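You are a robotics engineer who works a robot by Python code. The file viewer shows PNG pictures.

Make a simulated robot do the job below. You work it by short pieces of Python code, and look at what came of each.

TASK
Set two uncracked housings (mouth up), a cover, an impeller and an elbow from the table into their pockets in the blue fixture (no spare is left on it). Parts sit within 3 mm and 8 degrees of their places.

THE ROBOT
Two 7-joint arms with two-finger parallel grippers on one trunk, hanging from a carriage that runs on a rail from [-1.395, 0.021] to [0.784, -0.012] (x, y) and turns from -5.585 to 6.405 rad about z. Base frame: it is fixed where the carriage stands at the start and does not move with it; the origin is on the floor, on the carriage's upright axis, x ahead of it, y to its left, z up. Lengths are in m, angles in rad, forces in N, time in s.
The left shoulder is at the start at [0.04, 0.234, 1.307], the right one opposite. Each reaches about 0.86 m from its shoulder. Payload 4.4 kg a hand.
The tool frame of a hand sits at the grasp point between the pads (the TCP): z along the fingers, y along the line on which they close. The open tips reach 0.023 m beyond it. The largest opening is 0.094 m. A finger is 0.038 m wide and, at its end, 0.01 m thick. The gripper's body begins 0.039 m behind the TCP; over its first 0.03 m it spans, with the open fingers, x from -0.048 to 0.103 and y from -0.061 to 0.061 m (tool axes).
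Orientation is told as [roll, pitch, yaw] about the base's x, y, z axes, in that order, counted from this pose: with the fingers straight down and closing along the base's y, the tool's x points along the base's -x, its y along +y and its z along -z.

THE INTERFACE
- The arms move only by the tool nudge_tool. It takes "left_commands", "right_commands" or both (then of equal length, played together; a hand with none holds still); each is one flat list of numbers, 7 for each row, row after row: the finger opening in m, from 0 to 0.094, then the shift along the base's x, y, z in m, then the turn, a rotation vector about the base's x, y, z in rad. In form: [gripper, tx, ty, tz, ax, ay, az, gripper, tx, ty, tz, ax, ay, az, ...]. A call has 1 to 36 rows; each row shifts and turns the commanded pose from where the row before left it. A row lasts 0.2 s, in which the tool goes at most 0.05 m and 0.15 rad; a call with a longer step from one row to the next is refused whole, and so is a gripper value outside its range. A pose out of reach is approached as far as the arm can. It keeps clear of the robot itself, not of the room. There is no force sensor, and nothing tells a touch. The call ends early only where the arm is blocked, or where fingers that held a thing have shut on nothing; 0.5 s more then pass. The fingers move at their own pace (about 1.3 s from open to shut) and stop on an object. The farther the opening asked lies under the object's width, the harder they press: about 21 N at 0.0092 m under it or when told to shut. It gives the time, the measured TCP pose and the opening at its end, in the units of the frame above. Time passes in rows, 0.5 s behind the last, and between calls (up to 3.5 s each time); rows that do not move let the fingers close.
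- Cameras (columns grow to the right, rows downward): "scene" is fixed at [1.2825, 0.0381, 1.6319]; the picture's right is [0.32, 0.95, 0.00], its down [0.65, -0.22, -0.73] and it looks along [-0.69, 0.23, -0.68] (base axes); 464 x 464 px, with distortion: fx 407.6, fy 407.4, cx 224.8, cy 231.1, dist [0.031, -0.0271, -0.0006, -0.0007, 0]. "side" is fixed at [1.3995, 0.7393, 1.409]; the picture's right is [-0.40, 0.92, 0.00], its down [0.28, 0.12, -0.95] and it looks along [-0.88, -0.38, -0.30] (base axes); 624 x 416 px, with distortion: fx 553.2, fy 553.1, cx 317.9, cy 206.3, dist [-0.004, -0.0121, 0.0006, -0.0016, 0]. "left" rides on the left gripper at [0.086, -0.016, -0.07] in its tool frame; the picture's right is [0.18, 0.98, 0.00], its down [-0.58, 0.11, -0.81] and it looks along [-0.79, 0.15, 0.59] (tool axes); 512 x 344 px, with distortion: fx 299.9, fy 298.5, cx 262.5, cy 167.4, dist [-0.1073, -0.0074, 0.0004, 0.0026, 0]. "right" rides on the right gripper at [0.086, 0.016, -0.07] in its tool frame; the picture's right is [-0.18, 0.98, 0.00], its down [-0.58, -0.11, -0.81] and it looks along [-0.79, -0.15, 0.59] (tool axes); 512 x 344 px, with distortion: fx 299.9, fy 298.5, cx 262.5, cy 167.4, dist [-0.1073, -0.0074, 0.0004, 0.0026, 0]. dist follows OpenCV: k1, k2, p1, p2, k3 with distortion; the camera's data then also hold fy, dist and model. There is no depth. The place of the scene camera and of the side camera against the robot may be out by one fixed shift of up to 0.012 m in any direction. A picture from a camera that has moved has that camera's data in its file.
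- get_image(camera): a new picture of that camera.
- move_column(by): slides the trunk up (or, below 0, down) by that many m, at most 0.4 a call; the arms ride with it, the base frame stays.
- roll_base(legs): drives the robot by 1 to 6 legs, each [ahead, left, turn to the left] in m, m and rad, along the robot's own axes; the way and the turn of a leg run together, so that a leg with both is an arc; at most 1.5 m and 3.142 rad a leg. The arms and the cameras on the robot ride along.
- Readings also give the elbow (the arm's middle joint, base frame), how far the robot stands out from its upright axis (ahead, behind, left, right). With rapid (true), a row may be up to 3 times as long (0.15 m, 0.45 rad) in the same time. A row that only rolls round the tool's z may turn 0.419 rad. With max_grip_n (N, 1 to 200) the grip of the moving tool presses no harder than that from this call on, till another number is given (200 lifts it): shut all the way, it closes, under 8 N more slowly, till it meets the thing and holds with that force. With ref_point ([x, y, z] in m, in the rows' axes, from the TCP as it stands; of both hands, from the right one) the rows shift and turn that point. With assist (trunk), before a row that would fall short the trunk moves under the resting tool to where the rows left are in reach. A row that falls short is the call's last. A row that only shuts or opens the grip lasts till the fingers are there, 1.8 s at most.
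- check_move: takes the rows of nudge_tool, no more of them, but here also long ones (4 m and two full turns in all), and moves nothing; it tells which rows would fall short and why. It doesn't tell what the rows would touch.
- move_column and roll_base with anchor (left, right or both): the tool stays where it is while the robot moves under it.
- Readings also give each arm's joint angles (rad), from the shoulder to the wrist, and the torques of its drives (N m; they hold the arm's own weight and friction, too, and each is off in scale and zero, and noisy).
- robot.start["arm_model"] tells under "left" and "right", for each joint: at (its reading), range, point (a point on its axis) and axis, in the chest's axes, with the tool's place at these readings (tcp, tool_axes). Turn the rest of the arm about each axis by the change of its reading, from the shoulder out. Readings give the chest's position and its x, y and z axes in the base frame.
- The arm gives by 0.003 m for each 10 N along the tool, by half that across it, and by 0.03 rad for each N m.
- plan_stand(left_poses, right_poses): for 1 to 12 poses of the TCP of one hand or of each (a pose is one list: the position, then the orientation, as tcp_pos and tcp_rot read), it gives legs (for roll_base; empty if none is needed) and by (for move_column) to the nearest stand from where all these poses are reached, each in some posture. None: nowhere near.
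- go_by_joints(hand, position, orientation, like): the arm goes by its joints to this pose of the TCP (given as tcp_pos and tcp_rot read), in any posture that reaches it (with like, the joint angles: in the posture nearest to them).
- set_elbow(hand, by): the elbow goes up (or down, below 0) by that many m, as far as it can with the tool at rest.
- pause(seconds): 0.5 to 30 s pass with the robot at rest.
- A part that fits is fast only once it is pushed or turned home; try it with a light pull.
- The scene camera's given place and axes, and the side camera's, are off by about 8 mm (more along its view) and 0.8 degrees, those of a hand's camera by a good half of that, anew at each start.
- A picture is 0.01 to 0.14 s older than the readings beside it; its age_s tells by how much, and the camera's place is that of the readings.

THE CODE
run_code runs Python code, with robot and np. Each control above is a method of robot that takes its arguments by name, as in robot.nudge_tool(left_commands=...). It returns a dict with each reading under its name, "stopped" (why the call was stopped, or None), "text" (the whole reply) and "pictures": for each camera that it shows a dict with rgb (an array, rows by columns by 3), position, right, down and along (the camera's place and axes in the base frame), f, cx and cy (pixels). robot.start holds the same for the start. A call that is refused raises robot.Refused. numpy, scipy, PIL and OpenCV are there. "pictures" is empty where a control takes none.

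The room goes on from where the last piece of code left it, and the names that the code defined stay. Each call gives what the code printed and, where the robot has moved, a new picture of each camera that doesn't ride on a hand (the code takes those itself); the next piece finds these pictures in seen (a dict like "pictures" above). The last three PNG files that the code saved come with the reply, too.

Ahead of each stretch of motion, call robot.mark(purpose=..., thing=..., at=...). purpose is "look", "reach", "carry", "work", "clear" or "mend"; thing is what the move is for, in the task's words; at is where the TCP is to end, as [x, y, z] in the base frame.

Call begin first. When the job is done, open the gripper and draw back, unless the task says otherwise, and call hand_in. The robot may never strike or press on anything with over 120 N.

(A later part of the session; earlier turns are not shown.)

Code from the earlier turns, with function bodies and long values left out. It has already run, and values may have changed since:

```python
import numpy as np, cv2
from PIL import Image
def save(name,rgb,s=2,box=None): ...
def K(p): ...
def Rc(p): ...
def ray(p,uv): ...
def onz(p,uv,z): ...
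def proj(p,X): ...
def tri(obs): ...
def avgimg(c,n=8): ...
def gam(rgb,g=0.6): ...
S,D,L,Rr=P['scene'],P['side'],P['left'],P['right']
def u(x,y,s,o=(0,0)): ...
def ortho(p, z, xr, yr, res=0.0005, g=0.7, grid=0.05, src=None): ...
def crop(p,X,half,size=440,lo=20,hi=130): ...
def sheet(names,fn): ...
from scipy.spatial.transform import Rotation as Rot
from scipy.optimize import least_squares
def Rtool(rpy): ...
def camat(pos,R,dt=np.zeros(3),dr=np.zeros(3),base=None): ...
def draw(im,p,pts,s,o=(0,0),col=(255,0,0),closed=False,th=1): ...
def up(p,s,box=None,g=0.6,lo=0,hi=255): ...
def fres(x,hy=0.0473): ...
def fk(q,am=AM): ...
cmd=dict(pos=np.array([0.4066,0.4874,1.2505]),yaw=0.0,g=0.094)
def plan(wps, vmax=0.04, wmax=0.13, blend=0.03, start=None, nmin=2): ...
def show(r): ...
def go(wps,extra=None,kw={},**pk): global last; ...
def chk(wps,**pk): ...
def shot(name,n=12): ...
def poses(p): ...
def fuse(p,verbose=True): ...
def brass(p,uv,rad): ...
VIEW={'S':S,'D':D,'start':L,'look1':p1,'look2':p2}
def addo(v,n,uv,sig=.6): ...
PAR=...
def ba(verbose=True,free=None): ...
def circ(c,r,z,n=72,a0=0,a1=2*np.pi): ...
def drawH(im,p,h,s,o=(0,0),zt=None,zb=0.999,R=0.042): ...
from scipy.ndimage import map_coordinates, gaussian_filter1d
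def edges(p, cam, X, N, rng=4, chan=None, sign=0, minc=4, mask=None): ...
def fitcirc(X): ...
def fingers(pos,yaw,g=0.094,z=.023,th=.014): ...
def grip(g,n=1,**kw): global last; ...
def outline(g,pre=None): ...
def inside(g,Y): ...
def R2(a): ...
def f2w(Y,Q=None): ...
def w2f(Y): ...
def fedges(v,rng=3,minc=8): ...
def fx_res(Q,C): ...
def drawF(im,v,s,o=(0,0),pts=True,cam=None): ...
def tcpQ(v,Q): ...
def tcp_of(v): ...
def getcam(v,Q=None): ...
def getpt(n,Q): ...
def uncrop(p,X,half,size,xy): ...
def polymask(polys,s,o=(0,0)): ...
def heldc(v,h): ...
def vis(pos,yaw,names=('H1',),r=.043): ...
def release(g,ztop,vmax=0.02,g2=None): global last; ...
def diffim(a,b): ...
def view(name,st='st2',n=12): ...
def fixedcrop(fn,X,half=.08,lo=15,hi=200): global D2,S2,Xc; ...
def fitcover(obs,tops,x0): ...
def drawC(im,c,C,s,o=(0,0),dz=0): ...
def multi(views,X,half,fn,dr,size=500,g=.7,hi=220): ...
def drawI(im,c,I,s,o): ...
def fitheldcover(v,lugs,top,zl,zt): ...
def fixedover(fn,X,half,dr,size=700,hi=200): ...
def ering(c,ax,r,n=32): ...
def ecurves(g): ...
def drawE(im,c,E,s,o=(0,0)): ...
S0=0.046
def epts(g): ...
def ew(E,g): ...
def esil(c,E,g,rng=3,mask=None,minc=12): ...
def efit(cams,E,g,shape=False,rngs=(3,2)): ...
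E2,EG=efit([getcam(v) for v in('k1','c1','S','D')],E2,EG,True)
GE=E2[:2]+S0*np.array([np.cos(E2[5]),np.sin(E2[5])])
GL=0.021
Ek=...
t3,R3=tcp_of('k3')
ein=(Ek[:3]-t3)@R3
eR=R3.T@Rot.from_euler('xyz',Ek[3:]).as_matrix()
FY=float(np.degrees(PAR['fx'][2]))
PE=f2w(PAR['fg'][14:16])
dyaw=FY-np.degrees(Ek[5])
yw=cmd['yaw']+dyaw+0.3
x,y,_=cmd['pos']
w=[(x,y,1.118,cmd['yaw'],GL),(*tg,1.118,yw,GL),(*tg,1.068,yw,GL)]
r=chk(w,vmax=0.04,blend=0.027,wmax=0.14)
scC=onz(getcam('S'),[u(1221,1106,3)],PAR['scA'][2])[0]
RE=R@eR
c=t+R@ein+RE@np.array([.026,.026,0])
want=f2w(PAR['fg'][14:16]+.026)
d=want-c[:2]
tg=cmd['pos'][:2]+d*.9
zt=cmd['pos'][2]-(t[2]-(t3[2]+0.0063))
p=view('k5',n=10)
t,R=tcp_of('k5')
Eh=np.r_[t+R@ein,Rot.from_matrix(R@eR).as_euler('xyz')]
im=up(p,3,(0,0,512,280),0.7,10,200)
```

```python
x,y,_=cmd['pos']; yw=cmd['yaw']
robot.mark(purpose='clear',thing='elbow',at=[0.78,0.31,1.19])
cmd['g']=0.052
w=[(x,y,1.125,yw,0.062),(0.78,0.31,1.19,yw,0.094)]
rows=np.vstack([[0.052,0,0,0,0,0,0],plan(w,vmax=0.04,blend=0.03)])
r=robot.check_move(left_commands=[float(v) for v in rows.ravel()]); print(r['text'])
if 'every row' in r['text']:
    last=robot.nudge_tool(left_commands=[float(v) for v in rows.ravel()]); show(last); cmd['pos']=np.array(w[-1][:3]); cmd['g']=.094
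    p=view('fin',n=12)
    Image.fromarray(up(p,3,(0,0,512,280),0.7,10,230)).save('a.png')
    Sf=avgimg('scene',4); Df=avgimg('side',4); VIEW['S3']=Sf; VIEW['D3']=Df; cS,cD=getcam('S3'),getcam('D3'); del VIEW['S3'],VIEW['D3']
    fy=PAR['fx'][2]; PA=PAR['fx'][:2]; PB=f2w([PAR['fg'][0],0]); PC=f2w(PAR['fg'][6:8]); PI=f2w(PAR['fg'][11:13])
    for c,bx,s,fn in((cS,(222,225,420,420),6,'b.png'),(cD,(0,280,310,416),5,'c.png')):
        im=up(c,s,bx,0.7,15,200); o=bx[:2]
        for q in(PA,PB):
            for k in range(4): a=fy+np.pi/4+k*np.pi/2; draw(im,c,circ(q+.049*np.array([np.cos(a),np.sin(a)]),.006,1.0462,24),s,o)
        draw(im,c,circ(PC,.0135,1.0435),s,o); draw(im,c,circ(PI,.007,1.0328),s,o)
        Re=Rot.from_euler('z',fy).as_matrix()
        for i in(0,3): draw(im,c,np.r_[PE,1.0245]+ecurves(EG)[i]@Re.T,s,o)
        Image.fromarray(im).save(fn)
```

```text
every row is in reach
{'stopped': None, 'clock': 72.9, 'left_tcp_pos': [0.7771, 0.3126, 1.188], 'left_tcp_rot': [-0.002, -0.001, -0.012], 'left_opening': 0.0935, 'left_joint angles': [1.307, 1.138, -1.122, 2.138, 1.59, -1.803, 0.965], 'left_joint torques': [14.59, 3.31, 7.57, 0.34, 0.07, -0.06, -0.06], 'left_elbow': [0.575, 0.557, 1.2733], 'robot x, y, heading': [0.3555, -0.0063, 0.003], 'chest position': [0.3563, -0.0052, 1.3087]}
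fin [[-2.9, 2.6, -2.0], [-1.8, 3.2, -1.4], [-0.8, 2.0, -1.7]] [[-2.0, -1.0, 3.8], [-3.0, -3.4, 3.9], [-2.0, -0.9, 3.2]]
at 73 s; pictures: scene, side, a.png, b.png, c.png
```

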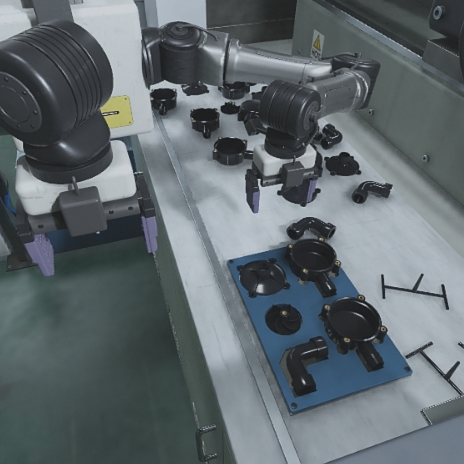

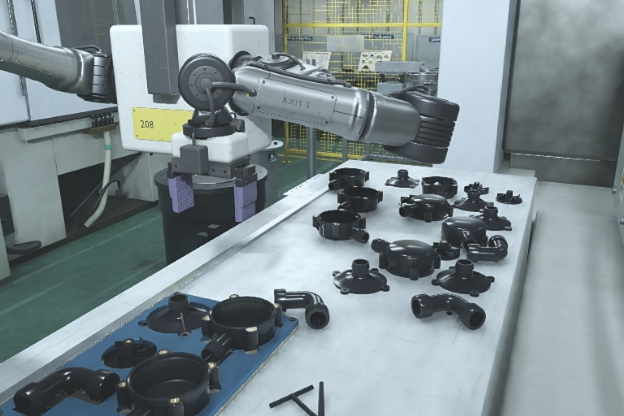

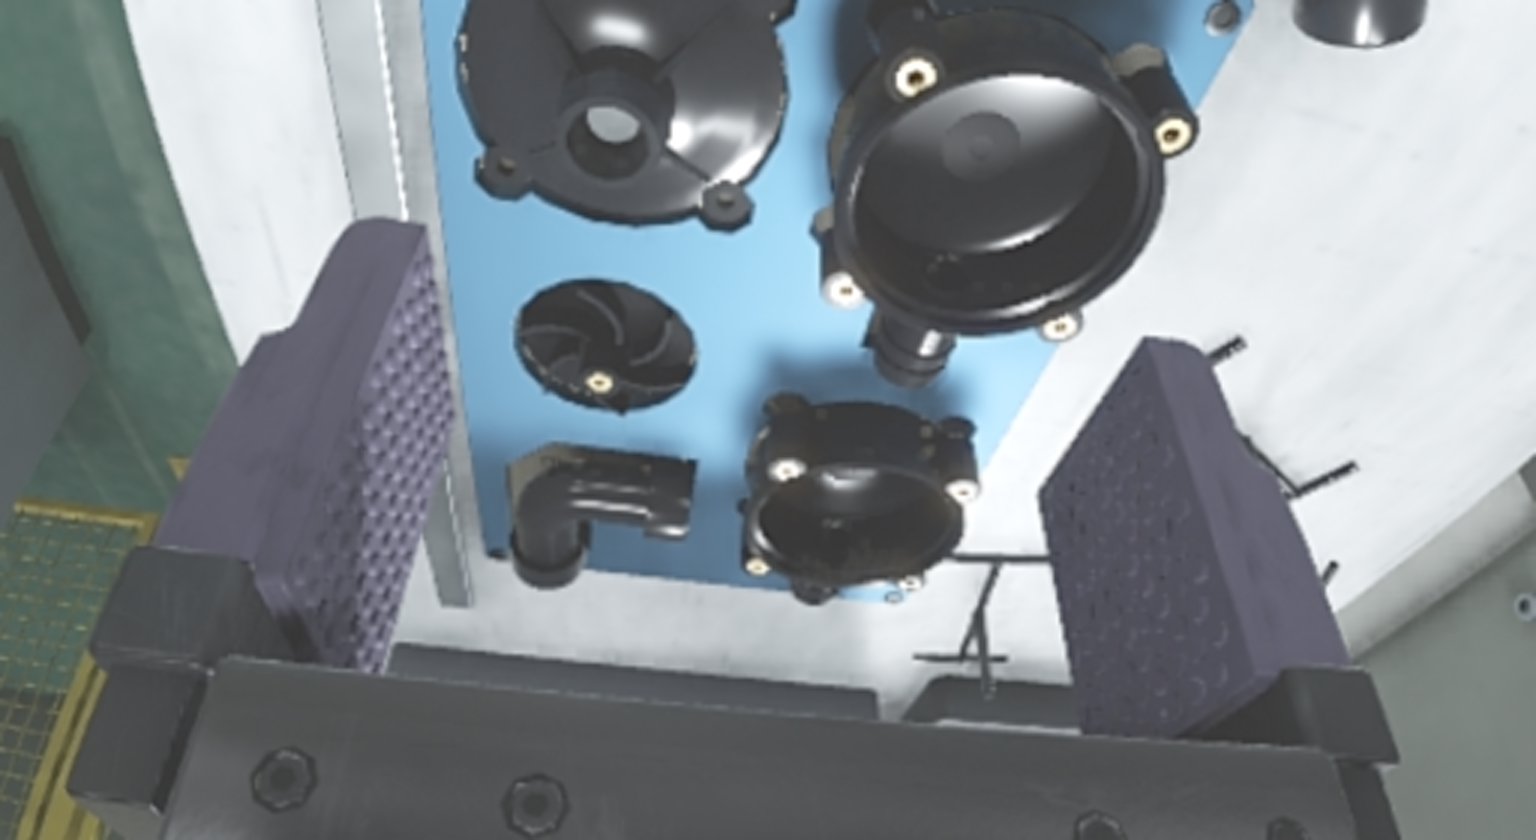

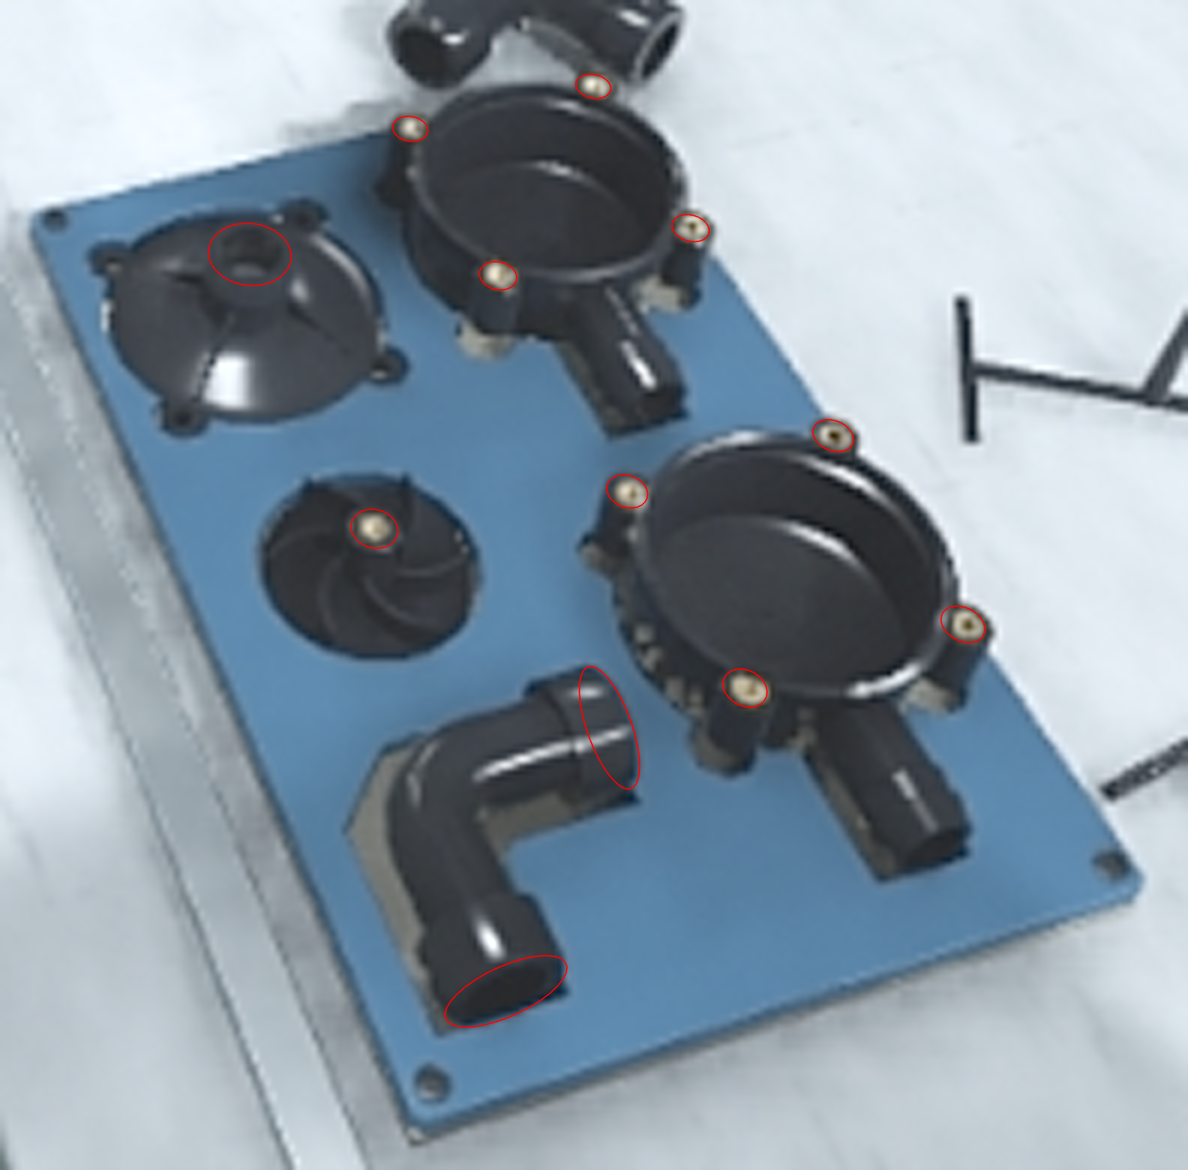

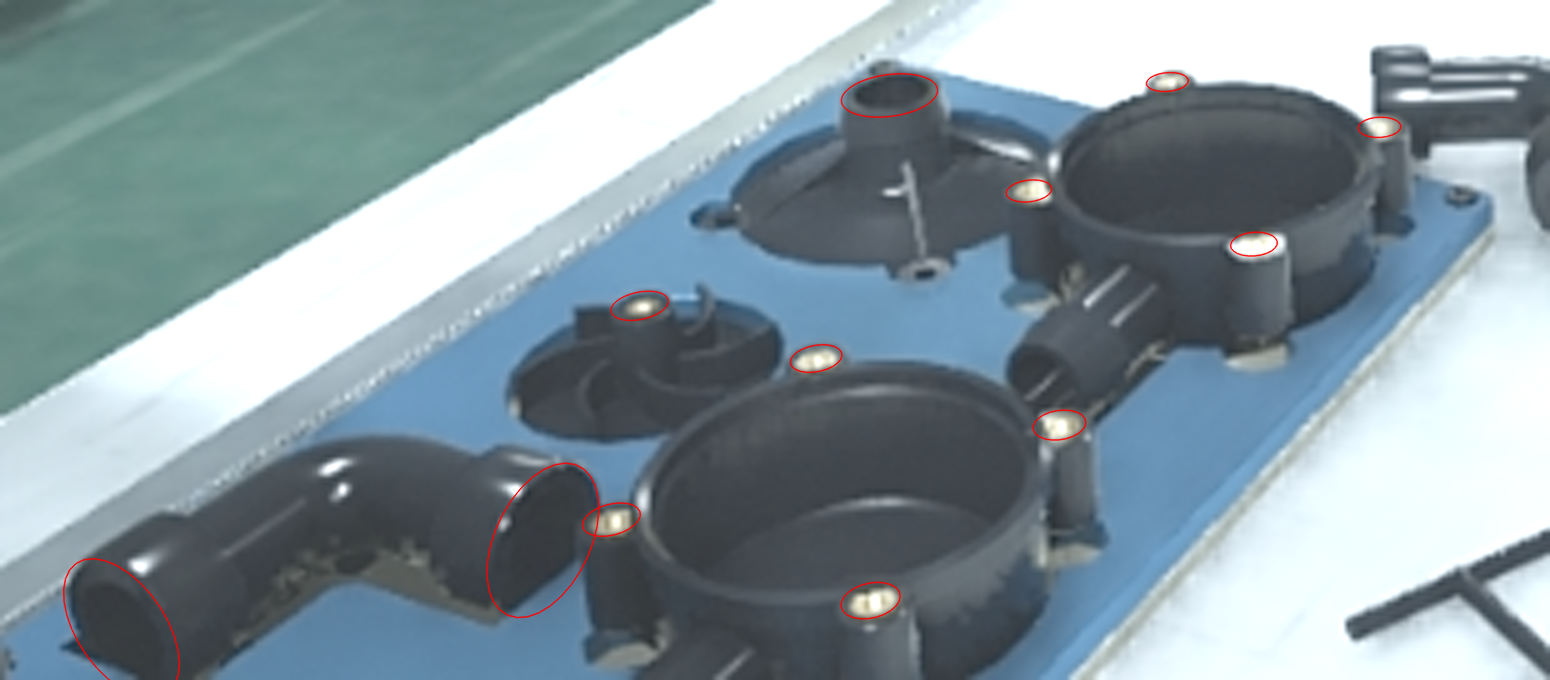

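```python
cF=getcam('fin'); oS=(222,225); oD=(0,280)
def T3(a,b,c): return tri([(cS,u(*a,6,oS)),(cD,u(*b,5,oD)),(cF,u(*c,3))])[0]
for nm,ctr,L4 in(('A',PA,[((692,227),(1256,243),(1060,326)),((594,85),(1381,127),(1172,134)),((411,127),(1169,82),(915,77)),((499,274),(1032,190),(845,290))]),
                 ('B',PB,[((966,625),(873,602),(908,582)),((834,436),(1061,426),(962,489)),((630,493),(818,359),(787,469)),((747,690),(615,521),(757,566))])):
    X=np.array([T3(*q) for q in L4]); c=X.mean(0); an=np.arctan2(*(X-c)[:,1::-1].T)-np.pi/4
    print(nm,'offset mm',np.round((c[:2]-ctr)*1000,1),'z',np.round(X[:,2],4),'yaw err',round(float(np.degrees(np.angle(np.exp(4j*an).mean())/4-fy)),1))
X=T3((248,254),(889,94),(610,139)); print('cover',np.round((X[:2]-PC)*1000,1),X[2])
X=T3((374,527),(641,306),(599,382)); print('impeller',np.round((X[:2]-PI)*1000,1),X[2])
Ef,_=efit([cS,cD,cF],np.r_[PE,1.025,0,0,fy],EG); print('elbow',np.round((Ef[:2]-PE)*1000,1),np.degrees(Ef[5]-fy))
def unwrap(c,h,z0):
    a=np.radians(np.arange(0,360,.25))+h[2]; z=np.arange(.038,0,-.0004)+z0; A,Z=np.meshgrid(a,z)
    X=np.c_[h[0]+.0432*np.cos(A).ravel(),h[1]+.0432*np.sin(A).ravel(),Z.ravel()]; uv=proj(c,X).astype(np.float32)
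    im=cv2.remap(c['rgbf'].astype(np.float32),uv[:,0].reshape(A.shape),uv[:,1].reshape(A.shape),cv2.INTER_CUBIC)
    d=c['position'][:2]-X[:,:2]; f=((d[:,0]*np.cos(A).ravel()+d[:,1]*np.sin(A).ravel())/np.linalg.norm(d,axis=1)).reshape(A.shape)
    im=(np.clip((im-10)/140,0,1)*255).astype(np.uint8); im[f<.25]=(60,0,0); im[-2:]=(255,255,0); return im
rows=[unwrap(getcam('S'),PAR['H2'],1.001)]+[unwrap(getcam(v),PAR['H3'],1.001) for v in('S','look1','look2','g3')]+[unwrap(cD,[*PA,fy],1.007)]
rows+=[unwrap(getcam(v),PAR['H1'],1.001) for v in('S','D','look1')]+[unwrap(getcam('hov1'),PAR['H1b'],1.001)]+[unwrap(c,[*PB,fy],1.007) for c in(getcam('k1'),cF)]
Image.fromarray(np.vstack(rows)).save('a.png')
Image.fromarray(up(diffim(D,Df),3,(100,140,560,416),1)).save('b.png')
```

```text
A offset mm [-0.1  0.9] z [1.0465 1.0464 1.0464 1.0465] yaw err -0.0
B offset mm [0.5 0.9] z [1.0464 1.0458 1.0463 1.0464] yaw err 0.3
cover [-0.5  0.1] 1.0430902688549553
impeller [-0.2  0.4] 1.0327366336313408
[80, 79, 56] 0.5 [1.0038 0.2476 1.0246] [ 0.1  0.  -1.3] [0.0615 0.0202 0.0128 0.0173 0.018 ]
elbow [-0.5  0.5] -0.32252574455143995
at 73 s; pictures: a.png, b.png
```

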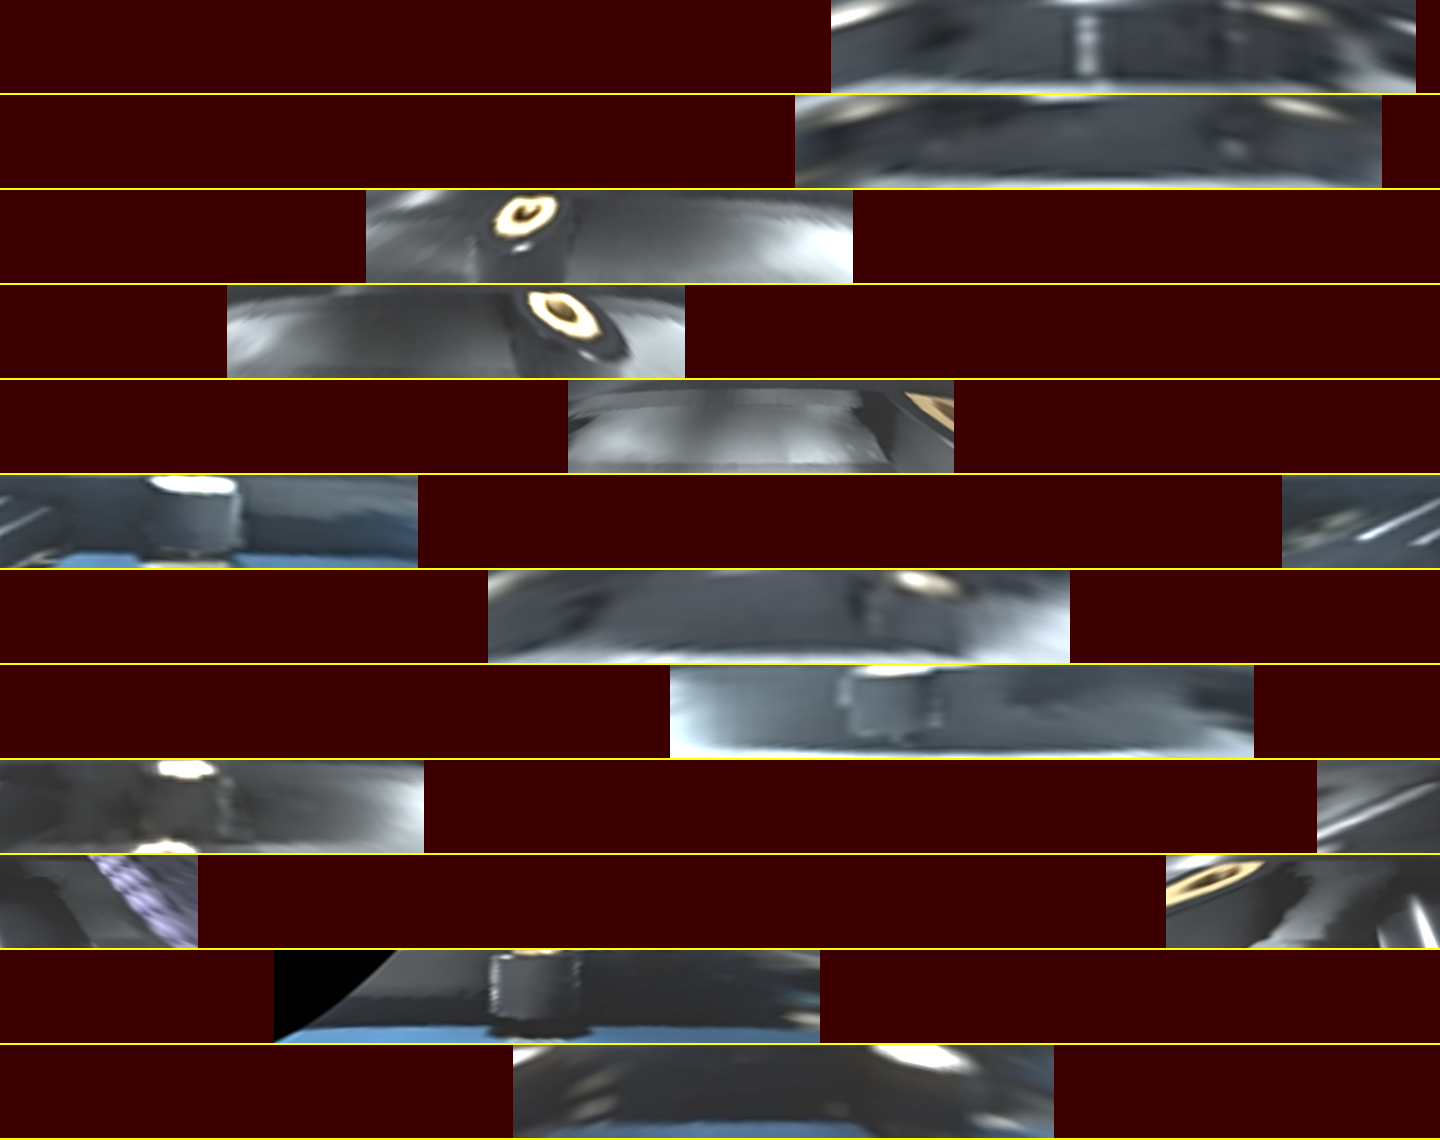

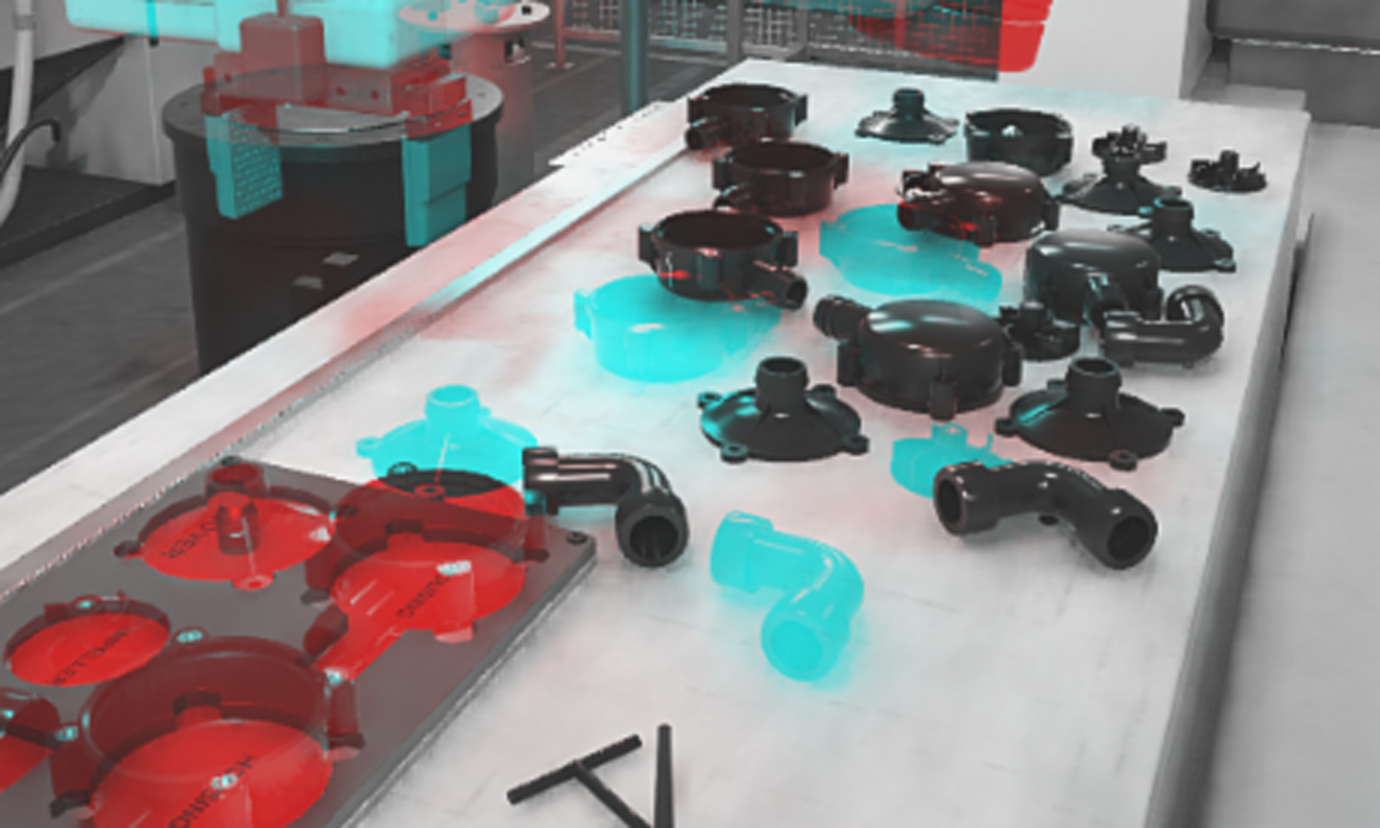

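Request:
hand_in()

```text
Handed in.
```

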